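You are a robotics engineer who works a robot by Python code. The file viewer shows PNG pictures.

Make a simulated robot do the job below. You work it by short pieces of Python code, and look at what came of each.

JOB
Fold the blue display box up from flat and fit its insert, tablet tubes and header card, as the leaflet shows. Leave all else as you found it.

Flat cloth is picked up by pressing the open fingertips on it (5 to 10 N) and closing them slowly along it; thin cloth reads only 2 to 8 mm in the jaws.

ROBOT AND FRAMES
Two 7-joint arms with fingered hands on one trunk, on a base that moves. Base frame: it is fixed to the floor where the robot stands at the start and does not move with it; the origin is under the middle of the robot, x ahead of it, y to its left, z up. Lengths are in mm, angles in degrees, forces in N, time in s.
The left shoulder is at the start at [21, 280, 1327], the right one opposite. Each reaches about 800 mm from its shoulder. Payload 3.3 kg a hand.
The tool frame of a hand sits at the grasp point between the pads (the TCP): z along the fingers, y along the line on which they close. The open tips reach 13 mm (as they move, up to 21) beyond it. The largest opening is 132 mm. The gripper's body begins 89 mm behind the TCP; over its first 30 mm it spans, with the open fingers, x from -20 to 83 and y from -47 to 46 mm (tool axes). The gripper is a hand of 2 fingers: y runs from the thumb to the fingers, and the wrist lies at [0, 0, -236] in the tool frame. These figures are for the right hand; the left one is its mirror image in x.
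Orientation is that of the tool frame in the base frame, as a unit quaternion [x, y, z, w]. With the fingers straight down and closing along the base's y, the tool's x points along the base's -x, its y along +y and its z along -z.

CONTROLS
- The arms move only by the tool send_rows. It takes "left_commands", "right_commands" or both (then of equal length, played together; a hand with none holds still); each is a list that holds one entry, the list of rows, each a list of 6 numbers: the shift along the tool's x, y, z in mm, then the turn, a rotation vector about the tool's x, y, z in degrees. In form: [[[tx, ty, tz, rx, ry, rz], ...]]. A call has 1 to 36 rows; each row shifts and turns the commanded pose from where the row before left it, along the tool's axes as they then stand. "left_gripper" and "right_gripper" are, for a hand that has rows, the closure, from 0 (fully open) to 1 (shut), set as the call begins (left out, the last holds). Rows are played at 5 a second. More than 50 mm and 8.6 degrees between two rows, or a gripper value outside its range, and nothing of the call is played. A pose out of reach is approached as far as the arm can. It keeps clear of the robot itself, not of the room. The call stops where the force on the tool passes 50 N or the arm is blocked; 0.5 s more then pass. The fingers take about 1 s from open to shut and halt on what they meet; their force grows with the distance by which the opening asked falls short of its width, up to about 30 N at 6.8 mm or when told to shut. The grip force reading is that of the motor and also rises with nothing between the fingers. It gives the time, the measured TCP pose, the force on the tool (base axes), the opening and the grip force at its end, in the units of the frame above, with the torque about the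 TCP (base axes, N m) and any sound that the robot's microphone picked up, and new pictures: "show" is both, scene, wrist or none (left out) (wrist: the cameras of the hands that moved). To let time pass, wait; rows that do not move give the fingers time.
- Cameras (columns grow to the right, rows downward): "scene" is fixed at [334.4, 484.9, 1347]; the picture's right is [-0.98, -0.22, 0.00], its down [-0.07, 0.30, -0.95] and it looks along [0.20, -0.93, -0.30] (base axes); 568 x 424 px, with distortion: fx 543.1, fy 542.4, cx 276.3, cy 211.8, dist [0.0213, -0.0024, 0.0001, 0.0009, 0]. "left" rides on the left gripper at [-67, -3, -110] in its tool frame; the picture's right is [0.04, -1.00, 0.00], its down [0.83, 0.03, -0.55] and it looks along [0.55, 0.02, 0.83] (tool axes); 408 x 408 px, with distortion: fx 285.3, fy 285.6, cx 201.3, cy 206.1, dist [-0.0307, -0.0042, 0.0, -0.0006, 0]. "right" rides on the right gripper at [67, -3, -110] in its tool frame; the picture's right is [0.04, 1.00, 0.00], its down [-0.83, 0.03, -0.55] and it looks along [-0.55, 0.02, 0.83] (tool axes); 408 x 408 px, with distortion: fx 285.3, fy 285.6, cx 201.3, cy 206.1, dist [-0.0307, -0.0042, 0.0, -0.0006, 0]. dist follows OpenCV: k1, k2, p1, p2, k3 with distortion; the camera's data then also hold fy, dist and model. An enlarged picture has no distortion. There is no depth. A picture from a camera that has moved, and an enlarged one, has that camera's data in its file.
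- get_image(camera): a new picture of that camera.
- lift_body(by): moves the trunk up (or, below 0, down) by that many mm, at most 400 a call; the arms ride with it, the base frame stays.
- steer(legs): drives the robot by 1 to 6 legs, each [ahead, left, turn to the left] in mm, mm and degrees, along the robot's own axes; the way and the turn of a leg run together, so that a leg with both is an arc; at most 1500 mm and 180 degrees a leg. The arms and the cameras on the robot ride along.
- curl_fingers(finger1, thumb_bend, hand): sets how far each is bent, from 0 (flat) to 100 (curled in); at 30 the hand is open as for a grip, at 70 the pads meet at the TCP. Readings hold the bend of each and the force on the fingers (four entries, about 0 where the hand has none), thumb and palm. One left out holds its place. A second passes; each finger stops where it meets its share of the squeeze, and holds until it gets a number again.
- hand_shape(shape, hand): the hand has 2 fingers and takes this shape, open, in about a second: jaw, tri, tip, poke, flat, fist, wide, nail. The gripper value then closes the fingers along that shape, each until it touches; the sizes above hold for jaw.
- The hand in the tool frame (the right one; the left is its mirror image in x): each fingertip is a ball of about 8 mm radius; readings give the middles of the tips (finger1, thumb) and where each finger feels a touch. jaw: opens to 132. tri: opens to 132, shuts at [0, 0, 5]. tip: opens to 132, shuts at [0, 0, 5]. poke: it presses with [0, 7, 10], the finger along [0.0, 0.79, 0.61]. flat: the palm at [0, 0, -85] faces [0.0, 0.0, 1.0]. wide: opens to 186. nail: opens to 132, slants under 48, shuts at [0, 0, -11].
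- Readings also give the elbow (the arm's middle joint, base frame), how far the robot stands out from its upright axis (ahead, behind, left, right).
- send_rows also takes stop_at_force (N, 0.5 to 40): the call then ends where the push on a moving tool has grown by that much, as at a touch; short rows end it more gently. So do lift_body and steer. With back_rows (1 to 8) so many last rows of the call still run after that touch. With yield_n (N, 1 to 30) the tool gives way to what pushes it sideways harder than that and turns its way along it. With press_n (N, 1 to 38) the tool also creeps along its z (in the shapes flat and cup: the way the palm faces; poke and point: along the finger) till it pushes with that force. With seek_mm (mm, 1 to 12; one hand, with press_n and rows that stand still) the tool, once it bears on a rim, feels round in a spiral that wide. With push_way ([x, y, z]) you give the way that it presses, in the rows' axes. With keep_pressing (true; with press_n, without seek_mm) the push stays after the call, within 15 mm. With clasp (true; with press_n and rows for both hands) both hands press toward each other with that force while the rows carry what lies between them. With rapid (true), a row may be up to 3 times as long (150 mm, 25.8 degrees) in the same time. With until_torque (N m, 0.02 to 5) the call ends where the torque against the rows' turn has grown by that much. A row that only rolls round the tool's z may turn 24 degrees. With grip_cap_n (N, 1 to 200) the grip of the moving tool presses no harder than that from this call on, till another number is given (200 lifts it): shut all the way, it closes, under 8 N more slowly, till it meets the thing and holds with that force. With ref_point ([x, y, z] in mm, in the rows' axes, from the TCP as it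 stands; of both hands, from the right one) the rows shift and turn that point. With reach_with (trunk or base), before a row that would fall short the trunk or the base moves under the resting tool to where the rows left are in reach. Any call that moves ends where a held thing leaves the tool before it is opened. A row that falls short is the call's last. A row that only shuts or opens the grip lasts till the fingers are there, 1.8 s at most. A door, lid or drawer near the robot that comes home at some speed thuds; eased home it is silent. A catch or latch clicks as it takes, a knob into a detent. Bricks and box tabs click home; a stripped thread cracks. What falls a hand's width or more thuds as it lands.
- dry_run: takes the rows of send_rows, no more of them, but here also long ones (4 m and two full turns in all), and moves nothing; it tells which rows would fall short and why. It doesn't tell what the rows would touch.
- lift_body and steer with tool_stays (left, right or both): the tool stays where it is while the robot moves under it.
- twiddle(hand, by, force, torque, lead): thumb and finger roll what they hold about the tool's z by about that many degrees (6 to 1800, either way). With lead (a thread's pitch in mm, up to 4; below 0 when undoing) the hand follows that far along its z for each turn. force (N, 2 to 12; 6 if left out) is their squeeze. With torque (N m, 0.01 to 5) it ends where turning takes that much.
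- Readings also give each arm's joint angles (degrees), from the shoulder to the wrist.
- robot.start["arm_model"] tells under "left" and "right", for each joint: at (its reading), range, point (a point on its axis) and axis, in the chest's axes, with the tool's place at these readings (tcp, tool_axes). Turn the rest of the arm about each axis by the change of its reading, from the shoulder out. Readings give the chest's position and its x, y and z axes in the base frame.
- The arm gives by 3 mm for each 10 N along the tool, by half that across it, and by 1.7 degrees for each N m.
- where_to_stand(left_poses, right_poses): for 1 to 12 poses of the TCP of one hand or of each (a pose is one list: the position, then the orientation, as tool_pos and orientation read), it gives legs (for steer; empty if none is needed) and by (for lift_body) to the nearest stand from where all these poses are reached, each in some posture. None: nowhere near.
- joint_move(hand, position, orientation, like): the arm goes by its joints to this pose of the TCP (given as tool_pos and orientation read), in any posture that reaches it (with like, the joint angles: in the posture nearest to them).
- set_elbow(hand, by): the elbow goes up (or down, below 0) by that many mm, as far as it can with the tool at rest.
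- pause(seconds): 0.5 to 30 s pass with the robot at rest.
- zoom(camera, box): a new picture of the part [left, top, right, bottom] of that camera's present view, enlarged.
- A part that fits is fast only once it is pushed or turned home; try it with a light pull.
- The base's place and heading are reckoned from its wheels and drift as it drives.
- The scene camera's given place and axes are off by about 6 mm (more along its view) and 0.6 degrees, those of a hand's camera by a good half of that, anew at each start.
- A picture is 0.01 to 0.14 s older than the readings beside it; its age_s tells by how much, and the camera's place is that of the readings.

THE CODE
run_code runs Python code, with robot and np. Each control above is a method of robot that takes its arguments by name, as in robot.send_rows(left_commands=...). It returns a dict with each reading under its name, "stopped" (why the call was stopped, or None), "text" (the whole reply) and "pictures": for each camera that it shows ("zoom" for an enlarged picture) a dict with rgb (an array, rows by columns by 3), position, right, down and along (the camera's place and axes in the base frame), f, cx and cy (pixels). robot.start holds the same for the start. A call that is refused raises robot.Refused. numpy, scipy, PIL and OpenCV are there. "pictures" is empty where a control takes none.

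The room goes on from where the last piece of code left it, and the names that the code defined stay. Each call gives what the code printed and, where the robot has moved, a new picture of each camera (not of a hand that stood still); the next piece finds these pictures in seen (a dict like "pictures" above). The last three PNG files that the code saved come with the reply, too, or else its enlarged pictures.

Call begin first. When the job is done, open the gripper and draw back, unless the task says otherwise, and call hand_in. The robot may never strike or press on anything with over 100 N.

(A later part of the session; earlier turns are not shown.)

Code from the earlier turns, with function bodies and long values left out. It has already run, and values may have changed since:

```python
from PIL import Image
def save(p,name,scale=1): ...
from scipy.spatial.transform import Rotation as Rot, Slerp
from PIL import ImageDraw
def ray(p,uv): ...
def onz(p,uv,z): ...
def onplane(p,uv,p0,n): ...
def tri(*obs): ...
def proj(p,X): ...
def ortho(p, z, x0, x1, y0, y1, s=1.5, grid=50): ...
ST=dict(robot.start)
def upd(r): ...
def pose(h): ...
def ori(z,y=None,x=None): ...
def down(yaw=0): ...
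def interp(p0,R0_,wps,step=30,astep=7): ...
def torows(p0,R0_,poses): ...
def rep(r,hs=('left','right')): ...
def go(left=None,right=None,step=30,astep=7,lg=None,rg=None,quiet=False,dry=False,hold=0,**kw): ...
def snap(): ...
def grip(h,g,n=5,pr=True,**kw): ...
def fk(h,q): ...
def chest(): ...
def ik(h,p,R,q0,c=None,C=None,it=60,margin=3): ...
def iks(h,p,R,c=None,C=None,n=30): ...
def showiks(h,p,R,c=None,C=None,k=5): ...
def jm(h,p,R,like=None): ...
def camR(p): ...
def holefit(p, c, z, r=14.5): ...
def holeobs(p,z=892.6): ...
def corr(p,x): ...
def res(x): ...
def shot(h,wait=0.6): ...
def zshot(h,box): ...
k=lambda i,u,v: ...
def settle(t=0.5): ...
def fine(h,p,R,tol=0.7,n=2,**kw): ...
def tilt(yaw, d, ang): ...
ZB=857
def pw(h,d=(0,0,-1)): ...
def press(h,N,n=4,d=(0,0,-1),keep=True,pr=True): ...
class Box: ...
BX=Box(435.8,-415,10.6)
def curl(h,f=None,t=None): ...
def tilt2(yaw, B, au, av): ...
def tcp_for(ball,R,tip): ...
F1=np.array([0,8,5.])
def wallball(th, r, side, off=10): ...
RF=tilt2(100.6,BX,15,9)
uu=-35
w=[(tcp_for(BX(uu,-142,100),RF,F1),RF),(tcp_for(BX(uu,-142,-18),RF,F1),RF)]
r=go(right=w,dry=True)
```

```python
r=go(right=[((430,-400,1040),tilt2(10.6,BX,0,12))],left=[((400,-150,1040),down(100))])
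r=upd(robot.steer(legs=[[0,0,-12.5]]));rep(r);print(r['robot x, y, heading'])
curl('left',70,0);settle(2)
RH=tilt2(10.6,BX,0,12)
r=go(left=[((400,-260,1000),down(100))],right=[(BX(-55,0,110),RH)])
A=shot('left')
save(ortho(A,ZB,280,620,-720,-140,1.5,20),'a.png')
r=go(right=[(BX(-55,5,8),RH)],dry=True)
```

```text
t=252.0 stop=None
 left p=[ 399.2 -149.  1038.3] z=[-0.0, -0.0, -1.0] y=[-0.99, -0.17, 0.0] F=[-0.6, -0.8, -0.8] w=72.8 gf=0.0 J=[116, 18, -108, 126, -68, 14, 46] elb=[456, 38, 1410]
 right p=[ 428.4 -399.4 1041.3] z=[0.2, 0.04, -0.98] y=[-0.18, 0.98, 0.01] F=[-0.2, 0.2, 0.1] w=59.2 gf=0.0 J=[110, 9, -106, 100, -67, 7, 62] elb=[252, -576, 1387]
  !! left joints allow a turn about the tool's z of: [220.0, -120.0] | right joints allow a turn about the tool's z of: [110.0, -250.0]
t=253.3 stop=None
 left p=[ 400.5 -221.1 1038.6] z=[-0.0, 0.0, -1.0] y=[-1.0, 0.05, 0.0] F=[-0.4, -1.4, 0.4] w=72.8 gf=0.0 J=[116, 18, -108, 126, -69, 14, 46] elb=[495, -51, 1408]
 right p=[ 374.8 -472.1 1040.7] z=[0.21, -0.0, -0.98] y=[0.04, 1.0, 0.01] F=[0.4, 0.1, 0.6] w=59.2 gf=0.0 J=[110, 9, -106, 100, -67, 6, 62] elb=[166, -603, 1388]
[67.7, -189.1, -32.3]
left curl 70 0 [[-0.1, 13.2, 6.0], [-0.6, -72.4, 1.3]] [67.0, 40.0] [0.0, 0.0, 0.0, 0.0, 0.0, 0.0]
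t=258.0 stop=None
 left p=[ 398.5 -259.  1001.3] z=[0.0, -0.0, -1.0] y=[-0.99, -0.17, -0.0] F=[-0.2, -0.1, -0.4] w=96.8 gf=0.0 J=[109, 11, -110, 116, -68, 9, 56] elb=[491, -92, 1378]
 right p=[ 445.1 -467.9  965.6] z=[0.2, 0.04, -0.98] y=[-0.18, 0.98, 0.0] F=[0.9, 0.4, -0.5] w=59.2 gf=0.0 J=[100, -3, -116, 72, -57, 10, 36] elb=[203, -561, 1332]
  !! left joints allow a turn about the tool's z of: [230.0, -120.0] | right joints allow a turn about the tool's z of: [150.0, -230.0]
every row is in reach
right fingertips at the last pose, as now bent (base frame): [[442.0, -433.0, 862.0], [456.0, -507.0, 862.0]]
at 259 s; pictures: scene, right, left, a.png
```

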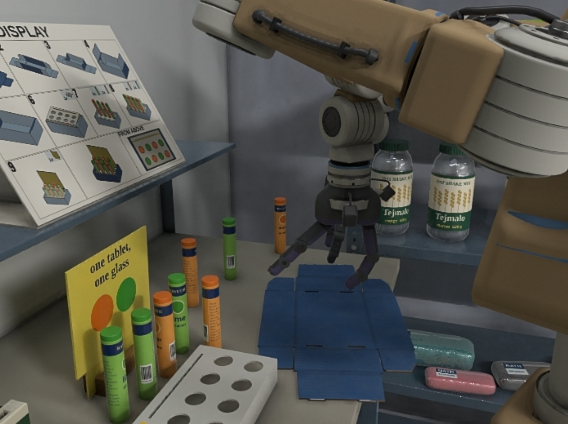

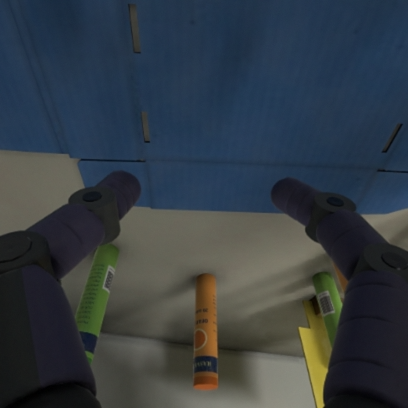

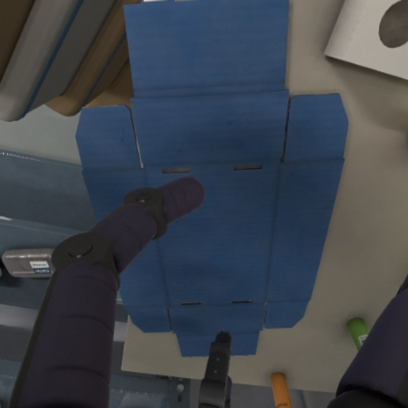

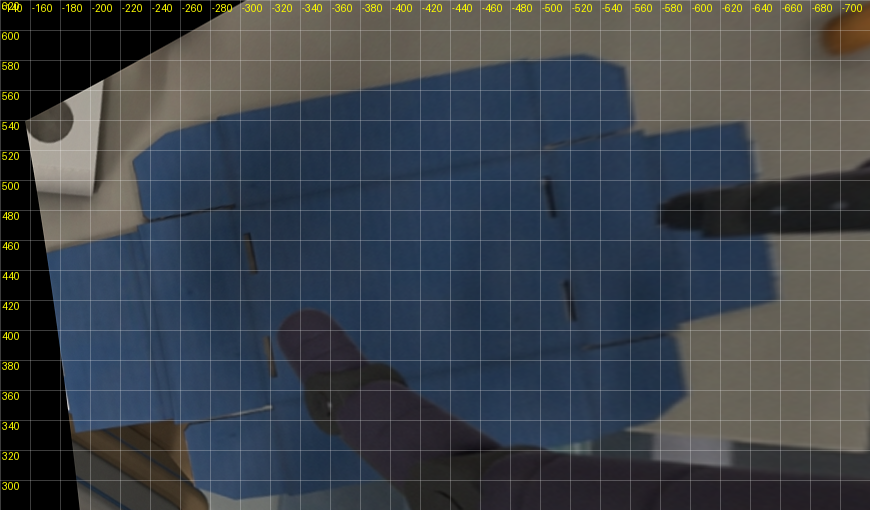

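```python
BX.set(435.5,-413,10.6)
r=go(right=[(BX(-55,8,25),RH)])
r=go(right=[(BX(-55,8,3),RH)],step=2.5,stop_at_force=3)
for au,av,uu in [(-15,8,75),(-22,8,78)]:
    RF=tilt2(100.6,BX,au,av)
    w=[(tcp_for(BX(uu,-144,50),RF,F1),RF),(tcp_for(BX(uu,-144,-18),RF,F1),RF)]
    for th in range(-6,130,12):
        v,z=wallball(th,52,-1);w.append((tcp_for(BX(uu,v,z),RF,F1),RF))
    print(au,av,uu,'thumb',w[1][0]+RF.apply([0,-105,-14]));r=go(left=w,dry=True)
```

```text
t=259.7 stop=None
 right p=[ 451.5 -467.1  883. ] z=[0.2, 0.04, -0.98] y=[-0.18, 0.98, 0.0] F=[-0.2, 0.1, -0.6] w=59.2 gf=0.1 J=[88, -8, -121, 60, -51, 7, 30] elb=[211, -542, 1266]
  !! right joints allow a turn about the tool's z of: [210.0, -220.0]
t=262.0 stop=stopped in row 9 (right hand): the force on the tool changed by as much as was asked; the commanded pose now lies on the row's line, as far along as the tool got
 right p=[ 453.4 -466.7  868.7] z=[0.2, 0.04, -0.98] y=[-0.18, 0.98, 0.0] F=[-0.5, 0.4, -0.1] w=59.5 gf=0.1 J=[86, -9, -122, 56, -50, 7, 29] elb=[213, -536, 1258]
  !! right joints allow a turn about the tool's z of: [220.0, -220.0] | stopped in row 9 (right hand): the force on the tool changed by as much as was asked; the commanded pose now lies on the row's line, as far along as the tool got
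-15 8 75 thumb [ 385.9 -336.9  872.4]
left hand would fall short: row 6 (row 6: the arm would meet the robot's body; short by 9.0 mm and 1.0 degrees; another posture of the arm reaches the last pose; with reach_with the robot looks for a place from which the rows are in reach)
left fingertips at the last pose, as now bent (base frame): [[379.0, -347.0, 903.0], [483.0, -318.0, 936.0]]
-22 8 78 thumb [ 384.6 -330.   871. ]
left hand would fall short: row 6 (row 6: the arm would meet the robot's body; short by 18.0 mm and 2.0 degrees; another posture of the arm reaches the last pose; with reach_with the robot looks for a place from which the rows are in reach)
left fingertips at the last pose, as now bent (base frame): [[378.0, -344.0, 903.0], [482.0, -312.0, 935.0]]
at 262 s; pictures: scene, right
```

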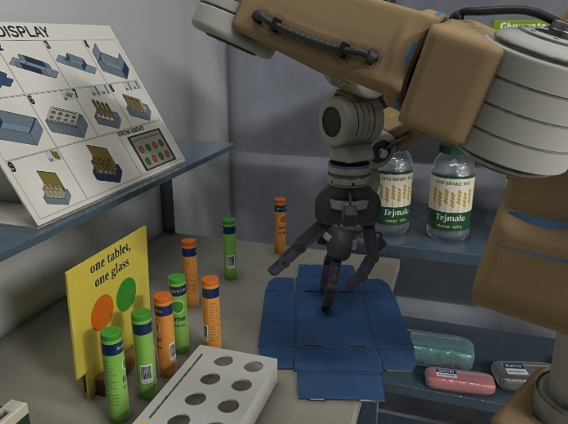

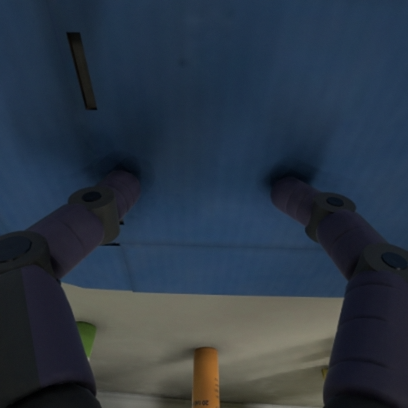

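```python
for au,av,uu in [(-15,8,75),(-12,6,75),(-10,8,75)]:
    RF=tilt2(100.6,BX,au,av)
    T=lambda v,z:(tcp_for(BX(uu,v,z),RF,F1),RF)
    w=[T(-140,50)+(5,),T(-140,-12)+(10,),T(-133,-18)+(2,),T(-119,-18)+(3,)]
    print(au,av,uu,'thumb',w[2][0]+RF.apply([0,-105,-14]));r=go(left=w,dry=True)
```

```text
-15 8 75 thumb [ 396.7 -334.9  872.4]
left hand would fall short: row 5 (row 5: the arm would meet the robot's body; short by 21.0 mm and 2.0 degrees; another posture of the arm reaches the last pose; with reach_with the robot looks for a place from which the rows are in reach)
left fingertips at the last pose, as now bent (base frame): [[306.0, -360.0, 839.0], [411.0, -332.0, 872.0]]
-12 6 75 thumb [ 398.3 -337.2  869. ]
every row is in reach
left fingertips at the last pose, as now bent (base frame): [[306.0, -360.0, 838.0], [412.0, -334.0, 869.0]]
-10 8 75 thumb [ 397.3 -337.8  873. ]
left hand would fall short: row 5 (row 5: the arm would meet the robot's body; short by 29.0 mm and 2.0 degrees; another posture of the arm reaches the last pose; with reach_with the robot looks for a place from which the rows are in reach)
left fingertips at the last pose, as now bent (base frame): [[306.0, -360.0, 839.0], [411.0, -335.0, 873.0]]
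at 262 s; pictures: scene
```

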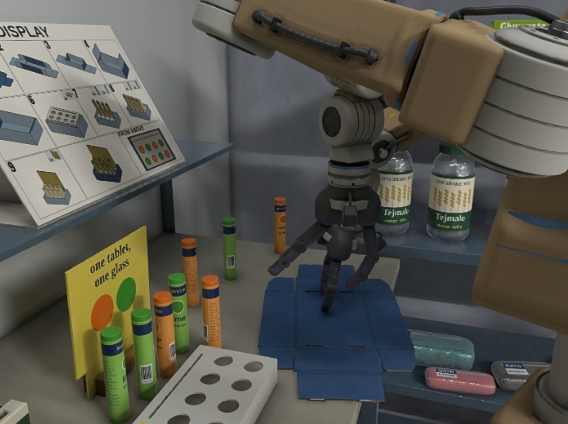

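```python
RF=tilt2(100.6,BX,-12,6);uu=75
T=lambda v,z:(tcp_for(BX(uu,v,z),RF,F1),RF)
press('right',14)
r=go(left=[T(-140,50)+(8,)])
print(fine('left',T(-140,25)[0],RF))
r=go(left=[T(-140,-12)+(6,),T(-133,-18)+(2,),T(-119,-18)+(3,)],stop_at_force=6)
if not r['stopped']:
    for th in (0,10,20,30):
        r=go(left=[T(*wallball(th,52,-1,11))],step=5,stop_at_force=10,hold=3,quiet=True);print(th,r['left_mean force'] if 'left_mean force' in r else r['left_force'],r['left_finger forces'],r['right_force'])
        if r['stopped']:break
```

```text
t=263.3 stop=None
 right p=[ 453.1 -465.3  868. ] z=[0.21, 0.05, -0.98] y=[-0.18, 0.98, 0.01] F=[-1.6, -1.0, 15.4] w=59.5 gf=0.0 J=[85, -9, -122, 55, -49, 8, 28] elb=[215, -533, 1256]
  !! right joints allow a turn about the tool's z of: [220.0, -220.0]
t=265.8 stop=None
 left p=[ 291.  -364.3  913. ] z=[0.14, -0.18, -0.97] y=[-0.97, -0.21, -0.11] F=[-0.6, -0.3, -0.4] w=98.2 gf=0.0 J=[88, -17, -107, 100, -76, -18, 70] elb=[410, -210, 1269]
  !! left joints allow a turn about the tool's z of: [0.0, -100.0]
[ 293.1 -363.2  887. ]
t=272.2 stop=None
 left p=[ 309.  -358.4  844.2] z=[0.14, -0.18, -0.98] y=[-0.97, -0.2, -0.1] F=[-2.8, -0.9, -1.6] w=98.3 gf=1.1 J=[77, -14, -114, 91, -68, -26, 58] elb=[414, -186, 1219]
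  !! left joints allow a turn about the tool's z of: [50.0, -120.0]
0 [-3.75, 0.62, -1.49] [4.7, 0.1, 0.1, 0.1, 0.1, 0.1] [2.2, 1.7, 13.2]
10 [-0.57, -0.25, -3.53] [3.4, 0.0, 0.0, 0.0, 0.1, 0.1] [1.9, 0.5, 12.7]
20 [-1.98, 0.29, -4.24] [4.5, 0.1, 0.1, 0.1, 0.0, 0.0] [2.1, 2.0, 13.3]
30 [-2.7, 0.95, -3.82] [4.2, 0.0, 0.0, 0.0, 0.1, 0.1] [1.0, 0.6, 14.0]
at 279 s; pictures: scene, left
```

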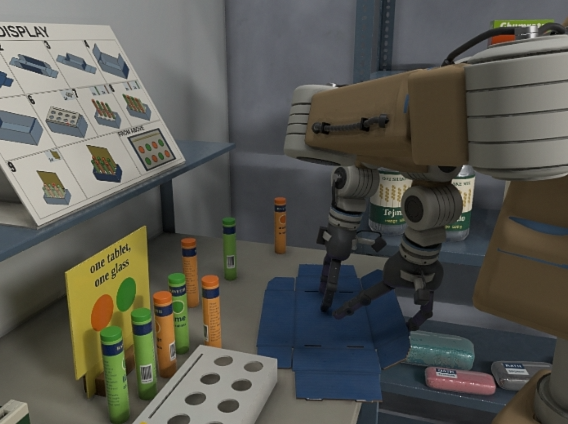

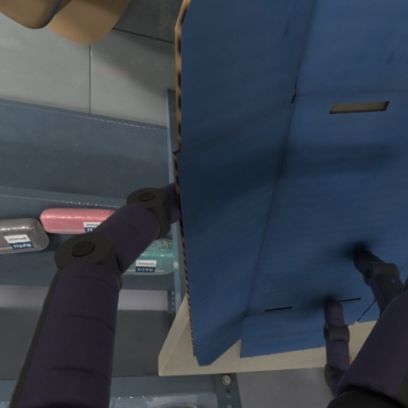

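```python
r=press('right',26);print(r['right_fingertips'],r['right_finger forces'])
for th in (45,60,75,90):
    r=go(left=[T(*wallball(th,50,-1,11))],step=5,stop_at_force=10,hold=3,quiet=True);print(th,r.get('left_mean force'),r['left_finger forces'],r['right_force'])
    if r['stopped']:break
z=zshot('scene',[240,230,440,410]);save(z,'a.png',1.5)
```

```text
t=279.9 stop=None
 right p=[ 455.2 -467.3  866.8] z=[0.21, 0.04, -0.98] y=[-0.18, 0.98, 0.0] F=[-1.7, 0.7, 27.8] w=60.0 gf=0.0 J=[86, -9, -122, 55, -50, 8, 28] elb=[215, -529, 1253]
  !! right joints allow a turn about the tool's z of: [220.0, -220.0]
[[0.2, 38.7, 3.6], [-0.1, -38.1, 4.3]] [15.9, 0.0, 0.0, 0.0, 11.5, 0.1]
45 [-1.3, -0.42, -4.11] [4.6, 0.1, 0.1, 0.0, 0.0, 0.0] [-1.1, 0.6, 25.3]
60 [-2.88, -0.89, -3.18] [3.6, 0.0, 0.0, 0.0, 0.0, 0.1] [-1.2, 1.0, 26.0]
75 [-3.54, -0.22, -2.09] [3.1, 0.1, 0.0, 0.0, 0.1, 0.0] [-1.9, 1.3, 26.6]
90 [-3.01, -0.72, -2.6] [3.9, 0.1, 0.0, 0.1, 0.0, 0.1] [-1.2, 1.0, 25.0]
at 287 s; pictures: scene, left, a.png
```

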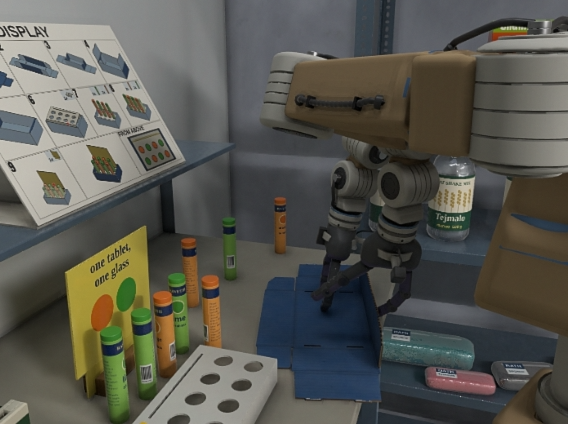

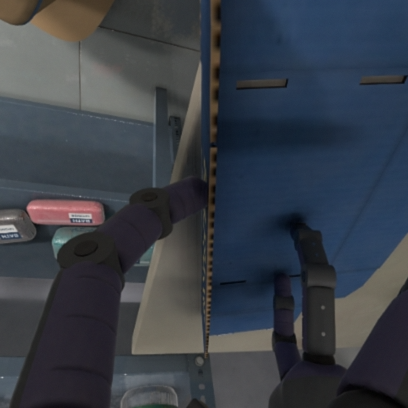

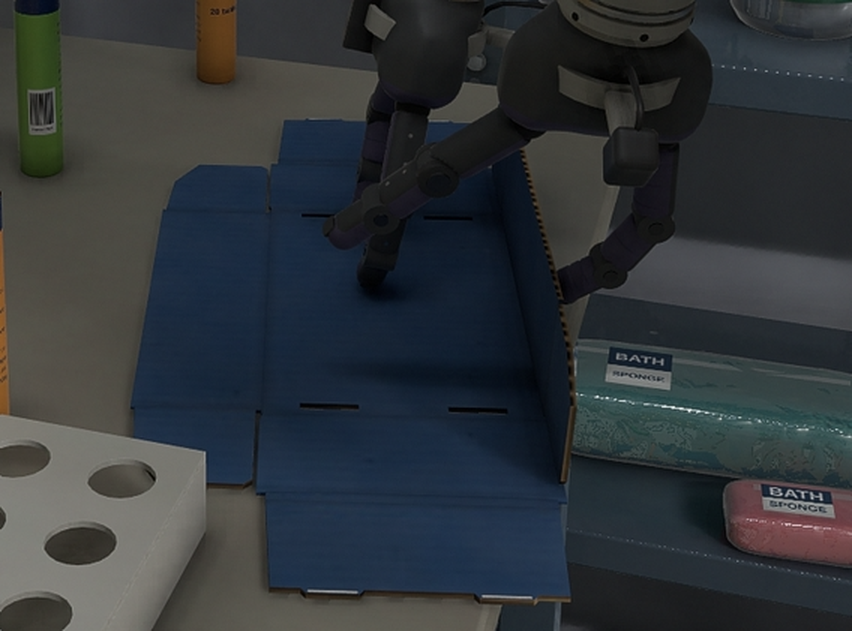

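```python
for th in (80,70,60,50,40):
    r=go(left=[T(*wallball(th,50,-1,11))],step=5,hold=3,quiet=True);print(th,r.get('left_mean force'),r['left_finger forces'][0])
A=shot('left');z=zshot('scene',[240,230,440,410])
def wire(B,fw=0,bw=0,ears=(0,0,0,0),ends=((0,0,0),(0,0,0))):
    # ears: front-left, front-right, back-left, back-right ; ends: left,right (wall, spacer, flap)
    L=[[B(108,67),B(-108,67),B(-108,-67),B(108,-67),B(108,67)]]
    for su in(1,-1):
        for sv in(1,-1): L.append([B(su*101.5,sv*21),B(su*101.5,sv*48)])
    for i,(sv,th) in enumerate(((-1,fw),(1,bw))):
        a=np.radians(th);d=np.array([0,sv*np.cos(a),np.sin(a)]);n=np.array([0,-sv*np.sin(a),np.cos(a)]);o=np.array([0,sv*67.,0])
        U=np.array([1.,0,0])
        L.append([B(*(o+104.5*U)),B(*(o+104.5*U+61*d)),B(*(o-104.5*U+61*d)),B(*(o-104.5*U))])
        for j,su in enumerate((1,-1)):
            e=np.radians(ears[2*i+j]);t=su*U*np.cos(e)+n*np.sin(e);h=o+su*104.5*U
            L.append([B(*(h+a_*t+b_*d)) for a_,b_ in((0,2),(57,2),(61,6),(61,45),(37,58),(0,59))])
    for su,an in zip((1,-1),ends):
        p=np.array([su*108.,0]);a=0
        for ln,w0,w1,t in zip((62,8,60.5),(67,63,63),(67,63,60),an):
            a+=np.radians(t);q=p+ln*np.array([su*np.cos(a),np.sin(a)])
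            L.append([B(p[0],w0,p[1]),B(q[0],w1,q[1]),B(q[0],-w1,q[1]),B(p[0],-w0,p[1])]);p=q
    return L
def overlay(p,Ls,scale=1.5,cols=((255,255,0),(255,0,0),(0,255,0),(0,255,255))):
    im=Image.fromarray(p['rgb']);im=im.resize((int(im.width*scale),int(im.height*scale)),Image.LANCZOS);d=ImageDraw.Draw(im)
    for L,c in zip(Ls,cols):
        for poly in L:
            P=np.concatenate([np.linspace(a,b,6) for a,b in zip(poly[:-1],poly[1:])])
            if ((P-p['position'])@p['along']).min()<15: continue
            d.line([tuple((q+.5)*scale-.5) for q in proj(p,P)],fill=c,width=1)
    return np.array(im)
save(overlay(A,[wire(BX,fw=60)],2),'a.png');save(overlay(z,[wire(BX,fw=60)],1.5),'b.png')
```

```text
80 [-2.51, -1.15, 0.79] 2.5
70 [-1.21, -0.3, -0.69] 0.8
60 [-0.44, -0.25, -0.2] 0.9
50 [0.34, 0.06, 0.04] 0.1
40 [-0.17, -0.41, -0.2] 0.1
at 296 s; pictures: scene, left, a.png, b.png
```

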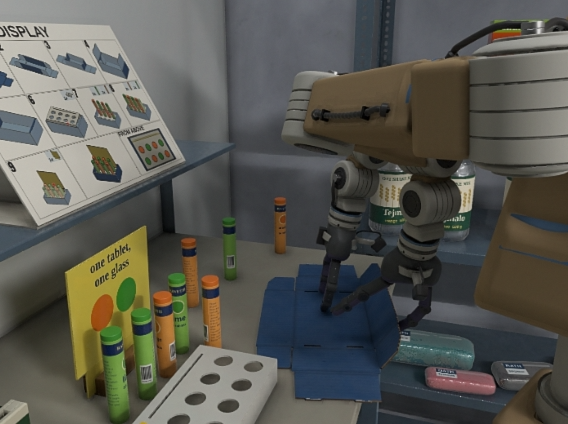

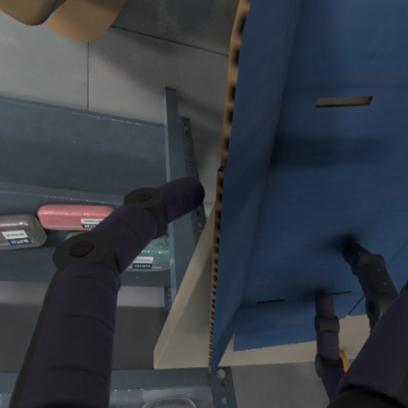

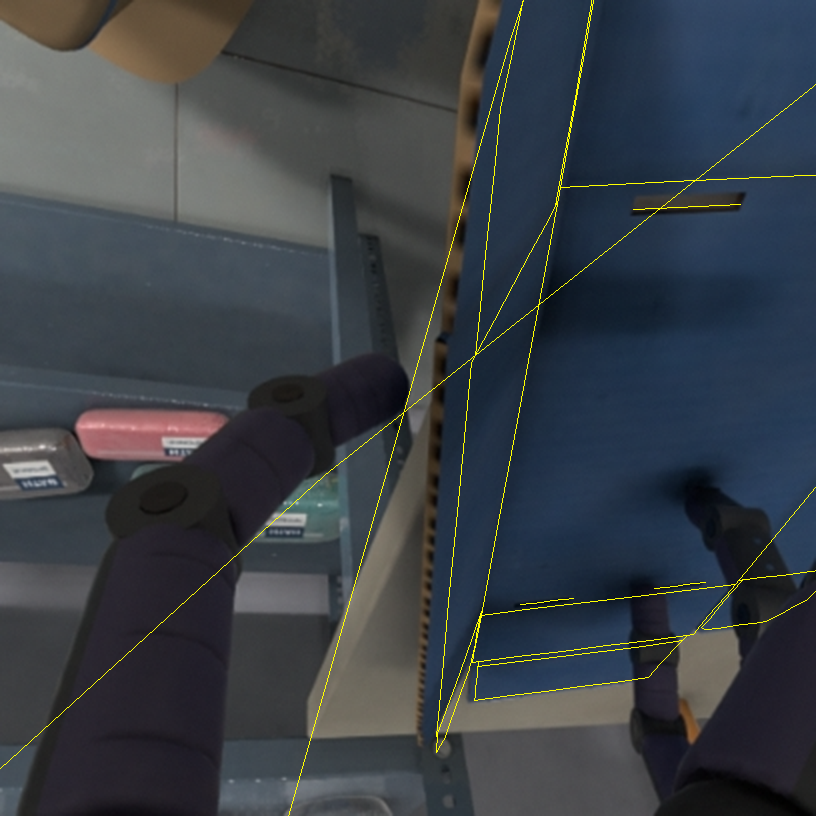

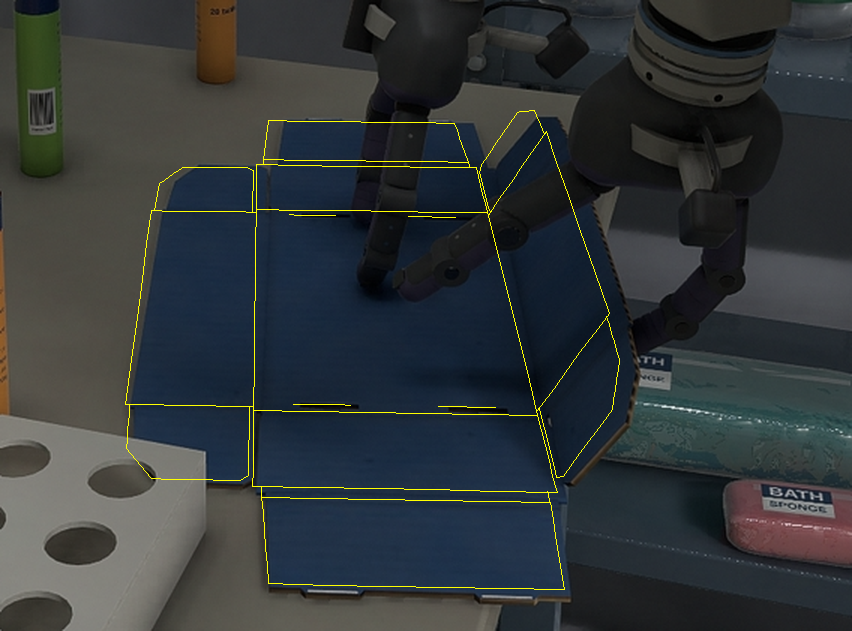

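```python
def overlay(p,Ls,scale=1.5,cols=((255,255,0),(255,0,0),(0,255,0),(0,255,255))):
    im=Image.fromarray(p['rgb']);im=im.resize((int(im.width*scale),int(im.height*scale)),Image.LANCZOS);d=ImageDraw.Draw(im)
    for L,c in zip(Ls,cols):
        for poly in L:
            P=np.concatenate([np.linspace(a,b,12) for a,b in zip(poly[:-1],poly[1:])])
            D=P-p['position'];ok=(D@p['along'])/np.linalg.norm(D,axis=1)>0.65;q=(proj(p,P)+.5)*scale-.5
            for i in range(len(P)-1):
                if ok[i] and ok[i+1]: d.line([tuple(q[i]),tuple(q[i+1])],fill=c,width=1)
    return np.array(im)
r=go(left=[T(*wallball(th,50,-1,11)) for th in (55,70,85)],step=5,quiet=True)
for th in (100,112,120,126):
    r=go(left=[T(*wallball(th,50,-1,11))],step=5,stop_at_force=10,hold=3,quiet=True);print(th,r.get('left_mean force'),r['left_finger forces'][0],r['right_force'])
    if r['stopped']:break
A=shot('left',2);print(ST['left_mean force'])
r=go(left=[T(*wallball(th,50,-1,11)) for th in (110,95,80,70)],step=5,quiet=True)
B=shot('left',1)
save(np.hstack([overlay(A,[wire(BX,fw=125)],1.7),overlay(B,[wire(BX,fw=90)],1.7)]),'a.png')
```

```text
100 [-3.36, 0.02, 0.64] 2.4 [-2.9, -0.5, 28.2]
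112 [-2.9, -0.26, -0.5] 3.3 [-2.3, 0.3, 24.9]
120 [-3.53, -0.53, 0.6] 3.2 [-1.0, -0.6, 24.5]
126 [-2.88, -2.15, 1.95] 2.9 [-2.8, -0.1, 25.5]
[-2.55, -1.37, 1.67]
at 311 s; pictures: scene, left, a.png
```

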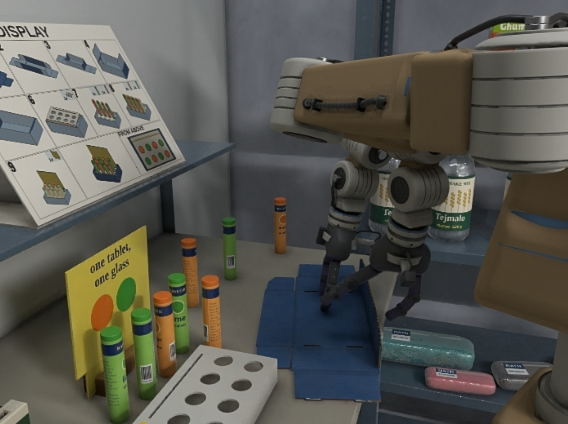

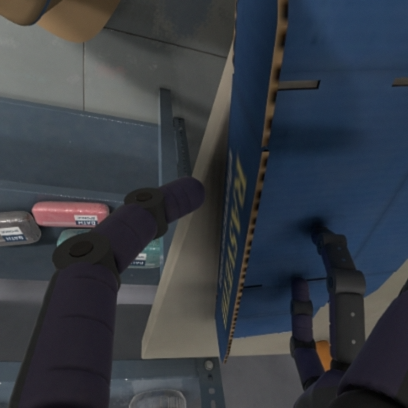

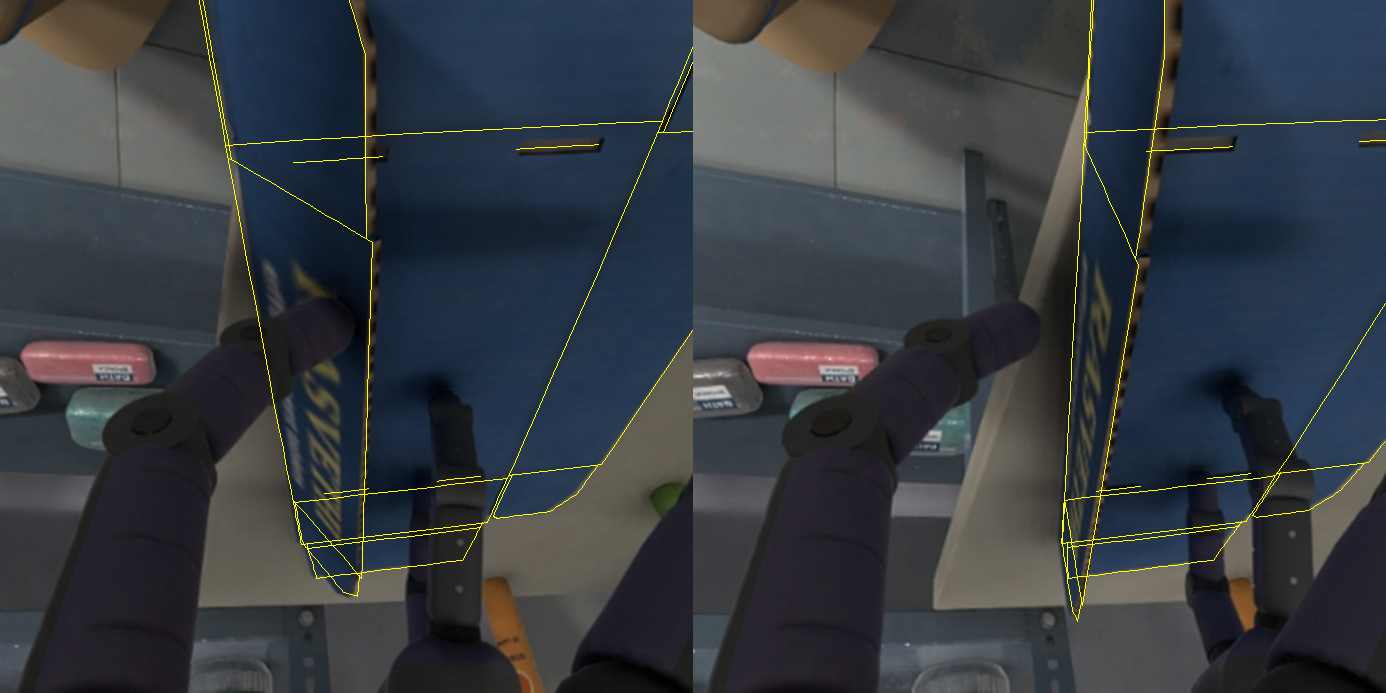

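```python
p0,R0_=pose('left')
r=go(left=[(p0+[0,0,50],RF),((400,-250,1010),down(100))],step=20)
p0,R0_=pose('right')
r=go(right=[(p0+[0,0,100],R0_)],step=20)
curl('left',0,72);settle(3);print(ST['left_fingertips'])
RP=down(100.6)
w=[(BX(0,-66,100),RP),(BX(0,-66,38),RP)]
go(right=w,dry=True)
r=go(right=w[:1],rg=0.68)
A=shot('right')
save(overlay(A,[wire(BX,fw=90)],2),'a.png')
```

```text
t=313.2 stop=None
 left p=[ 401.4 -250.1 1010.1] z=[-0.01, -0.0, -1.0] y=[-0.98, -0.18, 0.01] F=[-0.1, 0.0, -0.6] w=97.4 gf=0.0 J=[109, 13, -109, 117, -68, 10, 55] elb=[493, -83, 1382]
  !! left joints allow a turn about the tool's z of: [230.0, -120.0]
t=314.6 stop=None
 right p=[ 453.  -465.8  958.7] z=[0.2, 0.03, -0.98] y=[-0.18, 0.98, -0.0] F=[-0.1, -1.4, 0.8] w=59.4 gf=0.0 J=[97, -5, -114, 67, -59, 9, 32] elb=[210, -552, 1318]
  !! right joints allow a turn about the tool's z of: [160.0, -230.0]
left curl 0 72 [[0.9, 89.6, -2.8], [0.4, -40.8, 13.0]] [16.0, 35.0] [0.0, 0.0, 0.0, 0.0, 0.0, 0.0]
[[0.4, 104.2, -13.3], [0.0, -4.7, 2.5]]
every row is in reach
right fingertips at the last pose, as now bent (base frame): [[334.0, -432.0, 889.0], [409.0, -418.0, 889.0]]
t=322.6 stop=None
 right p=[ 371.  -424.6  956.2] z=[0.0, 0.0, -1.0] y=[-0.98, -0.18, -0.0] F=[0.0, 0.4, -0.7] w=42.3 gf=0.1 J=[106, -10, -124, 83, -55, 19, -38] elb=[211, -525, 1360]
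  !! right joints allow a turn about the tool's z of: [220.0, -70.0]
at 323 s; pictures: scene, right, left, a.png
```

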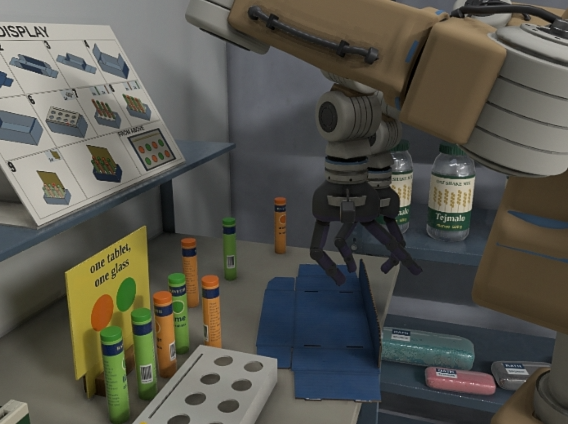

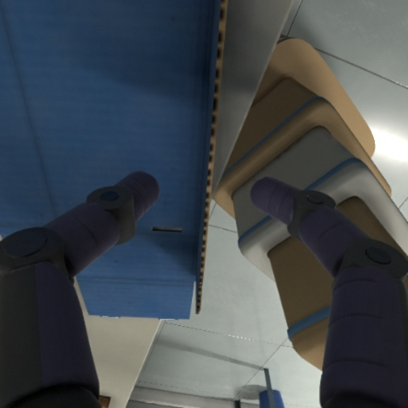

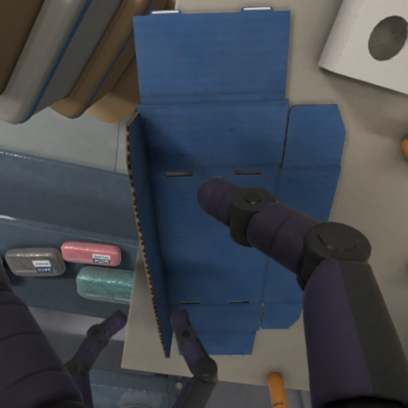

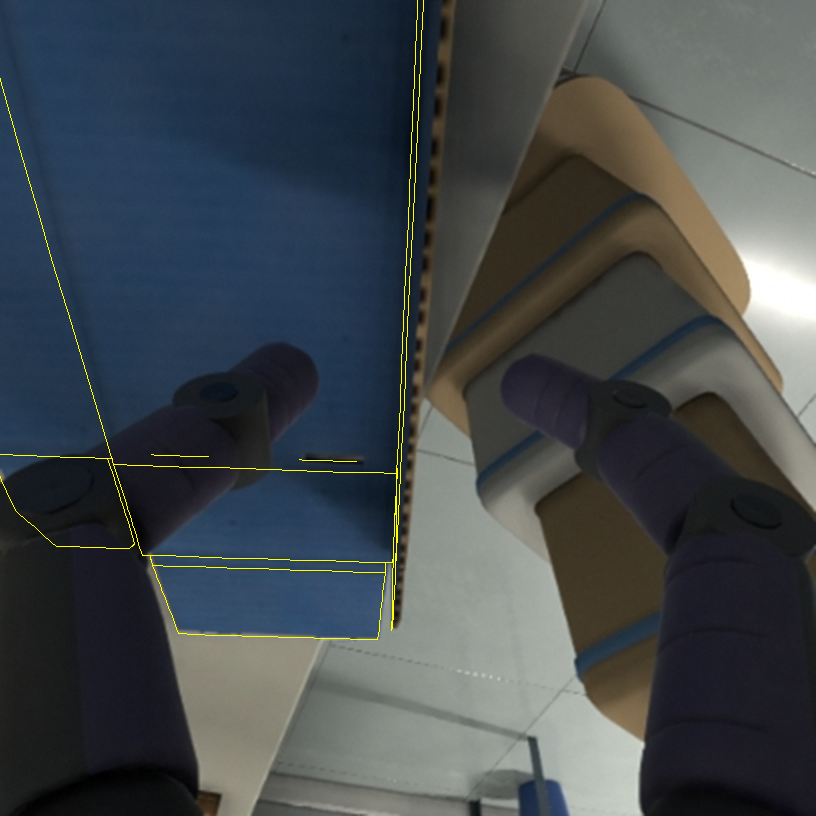

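```python
r=go(right=[(BX(0,-68.5,38),RP)],step=10,stop_at_force=5)
grip('right',0.88,4)
grip('right',1.0,8,grip_cap_n=25)
def rot_about(p,R,c,axis,deg):
    Q=Rot.from_rotvec(np.array(axis)*np.radians(deg));return np.array(c)+Q.apply(np.array(p)-c),Q*R
p0,R0_=pose('right');PG=(p0.copy(),R0_)
# rotation about -u lifts the +v side
print(Rot.from_rotvec(-BX.u*0.2).apply(BX.v))
w=[]
for a in (4,8,12,15):
    p,R=rot_about(p0,R0_,BX(0,-68,-3),-BX.u,a);w.append((p+[0,0,a*0.6],R))
r=go(right=w,astep=2,step=5)
save(zshot('scene',[240,230,440,410]),'a.png',1.5)
```

```text
t=326.1 stop=None
 right p=[ 368.8 -427.4  895.6] z=[0.0, -0.01, -1.0] y=[-0.98, -0.18, 0.0] F=[-0.5, 0.2, 1.4] w=42.3 gf=0.0 J=[94, -11, -124, 75, -58, 11, -45] elb=[217, -527, 1300]
  !! right joints allow a turn about the tool's z of: [230.0, -80.0]
right 0.88 t 327.6 [[-0.2, 16.1, 5.3], [0.4, -16.8, 5.5]] [65.0, 65.0] 15.7 0.0 [0.0, 0.0, 0.0, 0.1, 0.1, 0.0] None
right 1.0 t 329.8 [[0.0, 8.0, 4.8], [0.0, -4.7, 3.7]] [70.0, 70.0] 0.0 25.1 [23.1, 0.0, 0.0, 0.0, 23.0, 0.0] None
[1.  0.2 0.2]
t=332.2 stop=None
 right p=[ 358.  -429.   902.8] z=[0.25, 0.05, -0.97] y=[-0.95, -0.18, -0.26] F=[0.2, -0.4, -0.7] w=0.0 gf=24.9 J=[94, 3, -122, 100, -49, -13, -38] elb=[191, -585, 1308]
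  !! right joints allow a turn about the tool's z of: [220.0, -140.0]
at 332 s; pictures: scene, right, a.png
```

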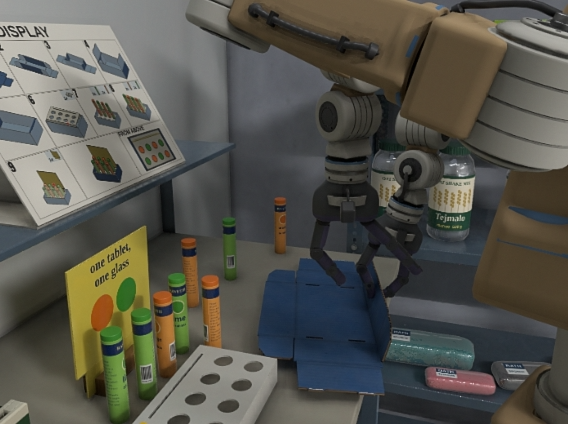

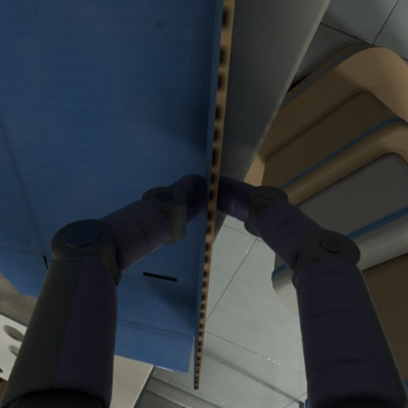

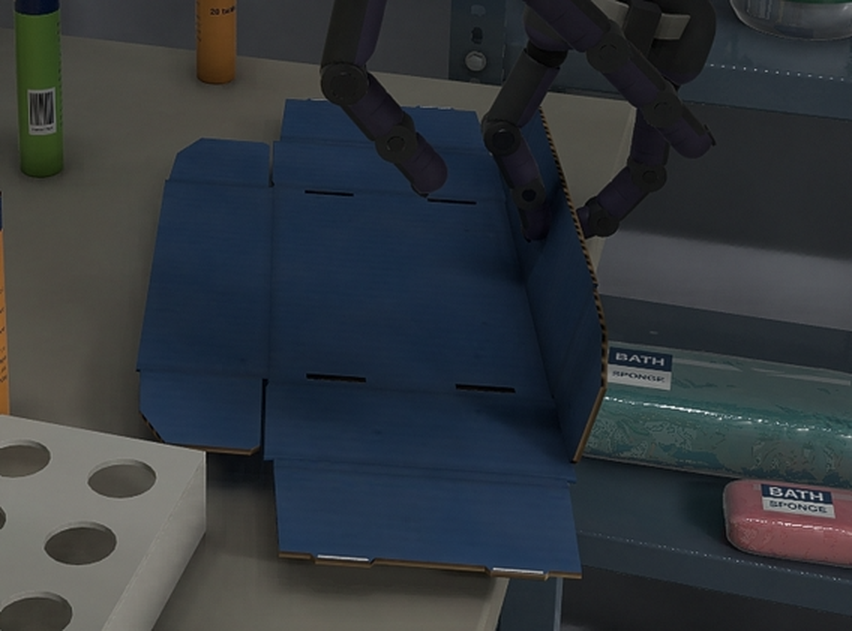

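```python
def heldpose(a,lift,shift=-20):
    p,R=rot_about(*PG,BX0(0,-68,-3),-BX0.u,a);return (p+[0,0,lift]+shift*BX0.v,R)
BX0=Box(435.5,-413,10.6)
r=go(right=[heldpose(21,11)],astep=2,step=5)
c=BX0(0,-20);BX.set(c[0],c[1],10.6)
TH=np.array([0,-4.7,2.5]);uu=60
RB_=tilt2(100.6,BX,-15,-10)
T=lambda v,z:(tcp_for(BX(uu,v,z),RB_,TH),RB_)
w=[T(100,110),T(143,80),T(143,10),T(115,10)]
for th in range(20,130,15): w.append(T(*wallball(th,50,1,11)))
print(w[2][0],w[2][0]+RB_.apply([0,104,-13]),w[2][0]+RB_.apply([0,-47,-110]))
go(left=w,dry=True)
save(zshot('scene',[240,230,440,410]),'a.png',1.5)
```

```text
t=333.8 stop=None
 right p=[ 334.  -433.   903.7] z=[0.36, 0.06, -0.93] y=[-0.92, -0.17, -0.36] F=[0.5, 0.4, 0.7] w=0.0 gf=25.2 J=[94, 8, -123, 112, -46, -27, -36] elb=[176, -614, 1301]
  !! right joints allow a turn about the tool's z of: [220.0, -140.0]
[ 541.1 -331.3  870.2] [ 441.2 -341.9  900. ] [ 600.6 -293.8  966.9]
every row is in reach
left fingertips at the last pose, as now bent (base frame): [[347.0, -359.0, 936.0], [450.0, -349.0, 904.0]]
at 334 s; pictures: scene, right, a.png
```

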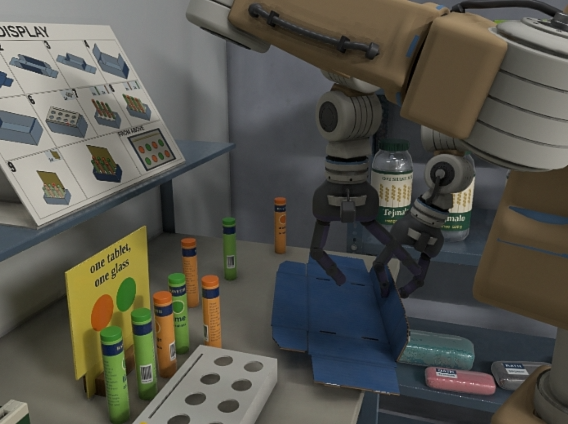

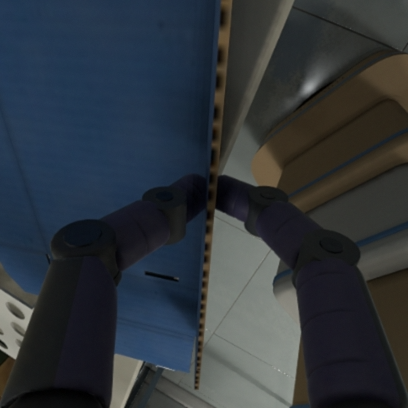

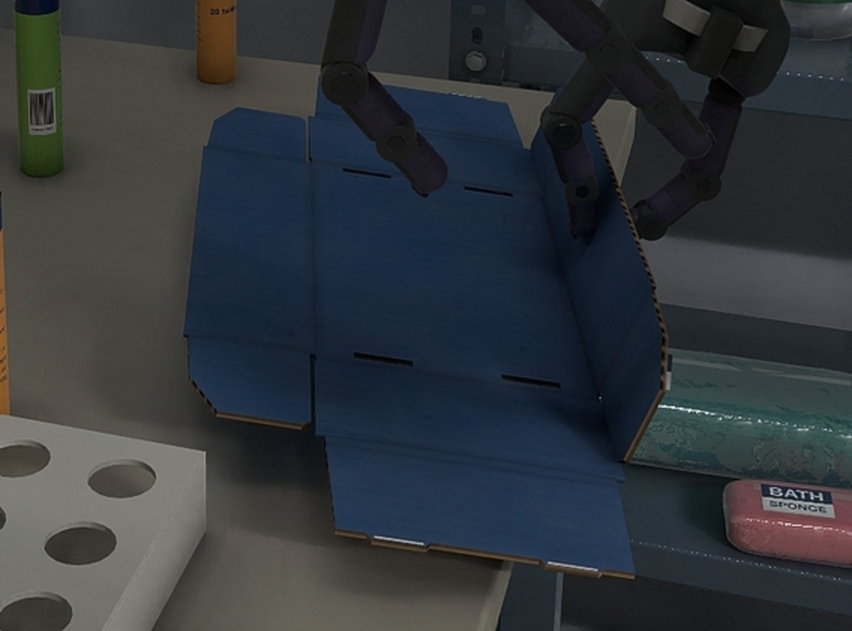

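```python
uu=45;RB_=tilt2(100.6,BX,-11,-10)
w=[T(100,120),T(143,85),T(143,12),T(114,12)]
print(w[2][0],w[2][0]+RB_.apply([0,104,-13]),w[2][0]+RB_.apply([0,-47,-110]))
go(left=w+[T(*wallball(th,50,1,11)) for th in range(20,130,15)],dry=True)
r=go(left=w[:2],step=20)
r=go(left=w[2:3],step=10,stop_at_force=4)
save(zshot('scene',[220,230,420,410]),'a.png',1.5)
```

```text
[ 543.9 -346.3  872.2] [ 444.3 -358.9  902.5] [ 604.6 -315.5  970.5]
every row is in reach
left fingertips at the last pose, as now bent (base frame): [[350.0, -377.0, 936.0], [453.0, -364.0, 904.0]]
t=336.5 stop=None
 left p=[ 543.6 -347.9  945.5] z=[-0.14, -0.22, -0.97] y=[-0.98, -0.14, 0.17] F=[0.5, -1.3, 0.7] w=93.7 gf=0.1 J=[95, 11, -119, 65, -53, 23, 13] elb=[505, -95, 1310]
  !! left joints allow a turn about the tool's z of: [200.0, -180.0]
t=340.0 stop=None
 left p=[ 544.6 -346.4  871.8] z=[-0.13, -0.22, -0.97] y=[-0.97, -0.15, 0.17] F=[0.6, 0.5, -0.7] w=93.7 gf=0.1 J=[85, 7, -122, 55, -47, 21, 9] elb=[490, -109, 1260]
  !! left joints allow a turn about the tool's z of: [200.0, -210.0]
at 340 s; pictures: scene, left, a.png
```

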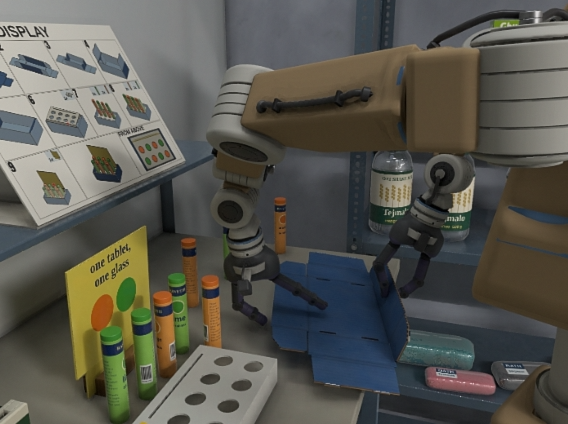

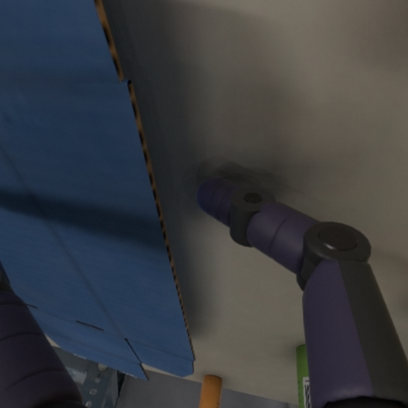

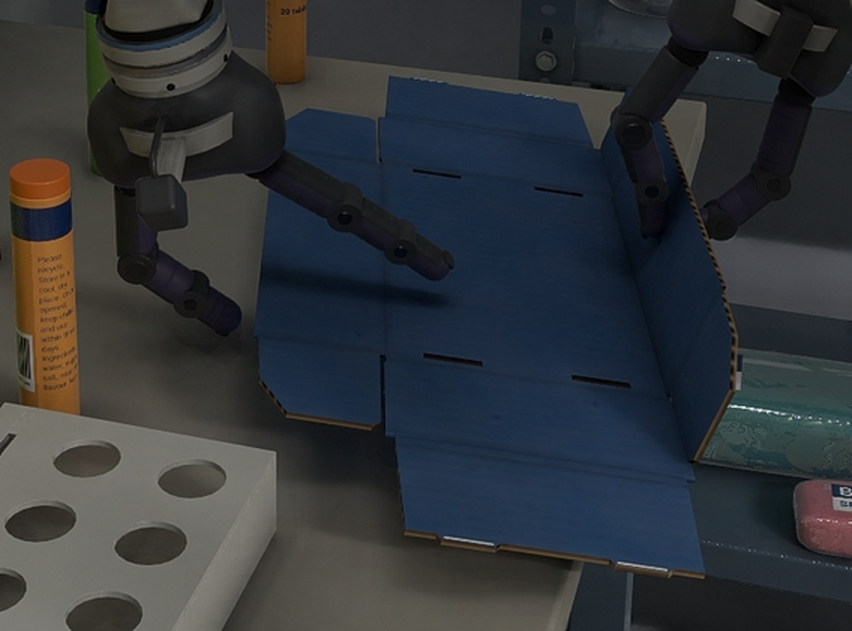

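```python
r=go(left=[T(113,10)],step=6,stop_at_force=4)
r=go(right=[heldpose(11,0)],astep=2,step=3,stop_at_force=5)
grip('right',0.85,4)
save(zshot('scene',[220,230,420,410]),'a.png',1.5)
```

```text
t=341.6 stop=None
 left p=[ 514.2 -351.5  870.6] z=[-0.13, -0.22, -0.97] y=[-0.97, -0.15, 0.17] F=[0.3, 0.3, -0.7] w=93.7 gf=0.2 J=[85, 8, -119, 63, -48, 15, 13] elb=[490, -108, 1261]
  !! left joints allow a turn about the tool's z of: [200.0, -240.0]
t=343.3 stop=None
 right p=[ 341.  -431.4  895.4] z=[0.19, 0.03, -0.98] y=[-0.96, -0.18, -0.19] F=[-0.9, 0.2, 0.0] w=0.0 gf=25.0 J=[94, 2, -122, 100, -52, -11, -37] elb=[194, -584, 1306]
  !! right joints allow a turn about the tool's z of: [220.0, -150.0]
right 0.85 t 345.0 [[0.1, 18.3, 4.9], [0.1, -19.3, 5.7]] [64.0, 64.0] 20.2 0.0 [0.0, 0.1, 0.1, 0.1, 0.0, 0.0] None
at 345 s; pictures: scene, right, left, a.png
```

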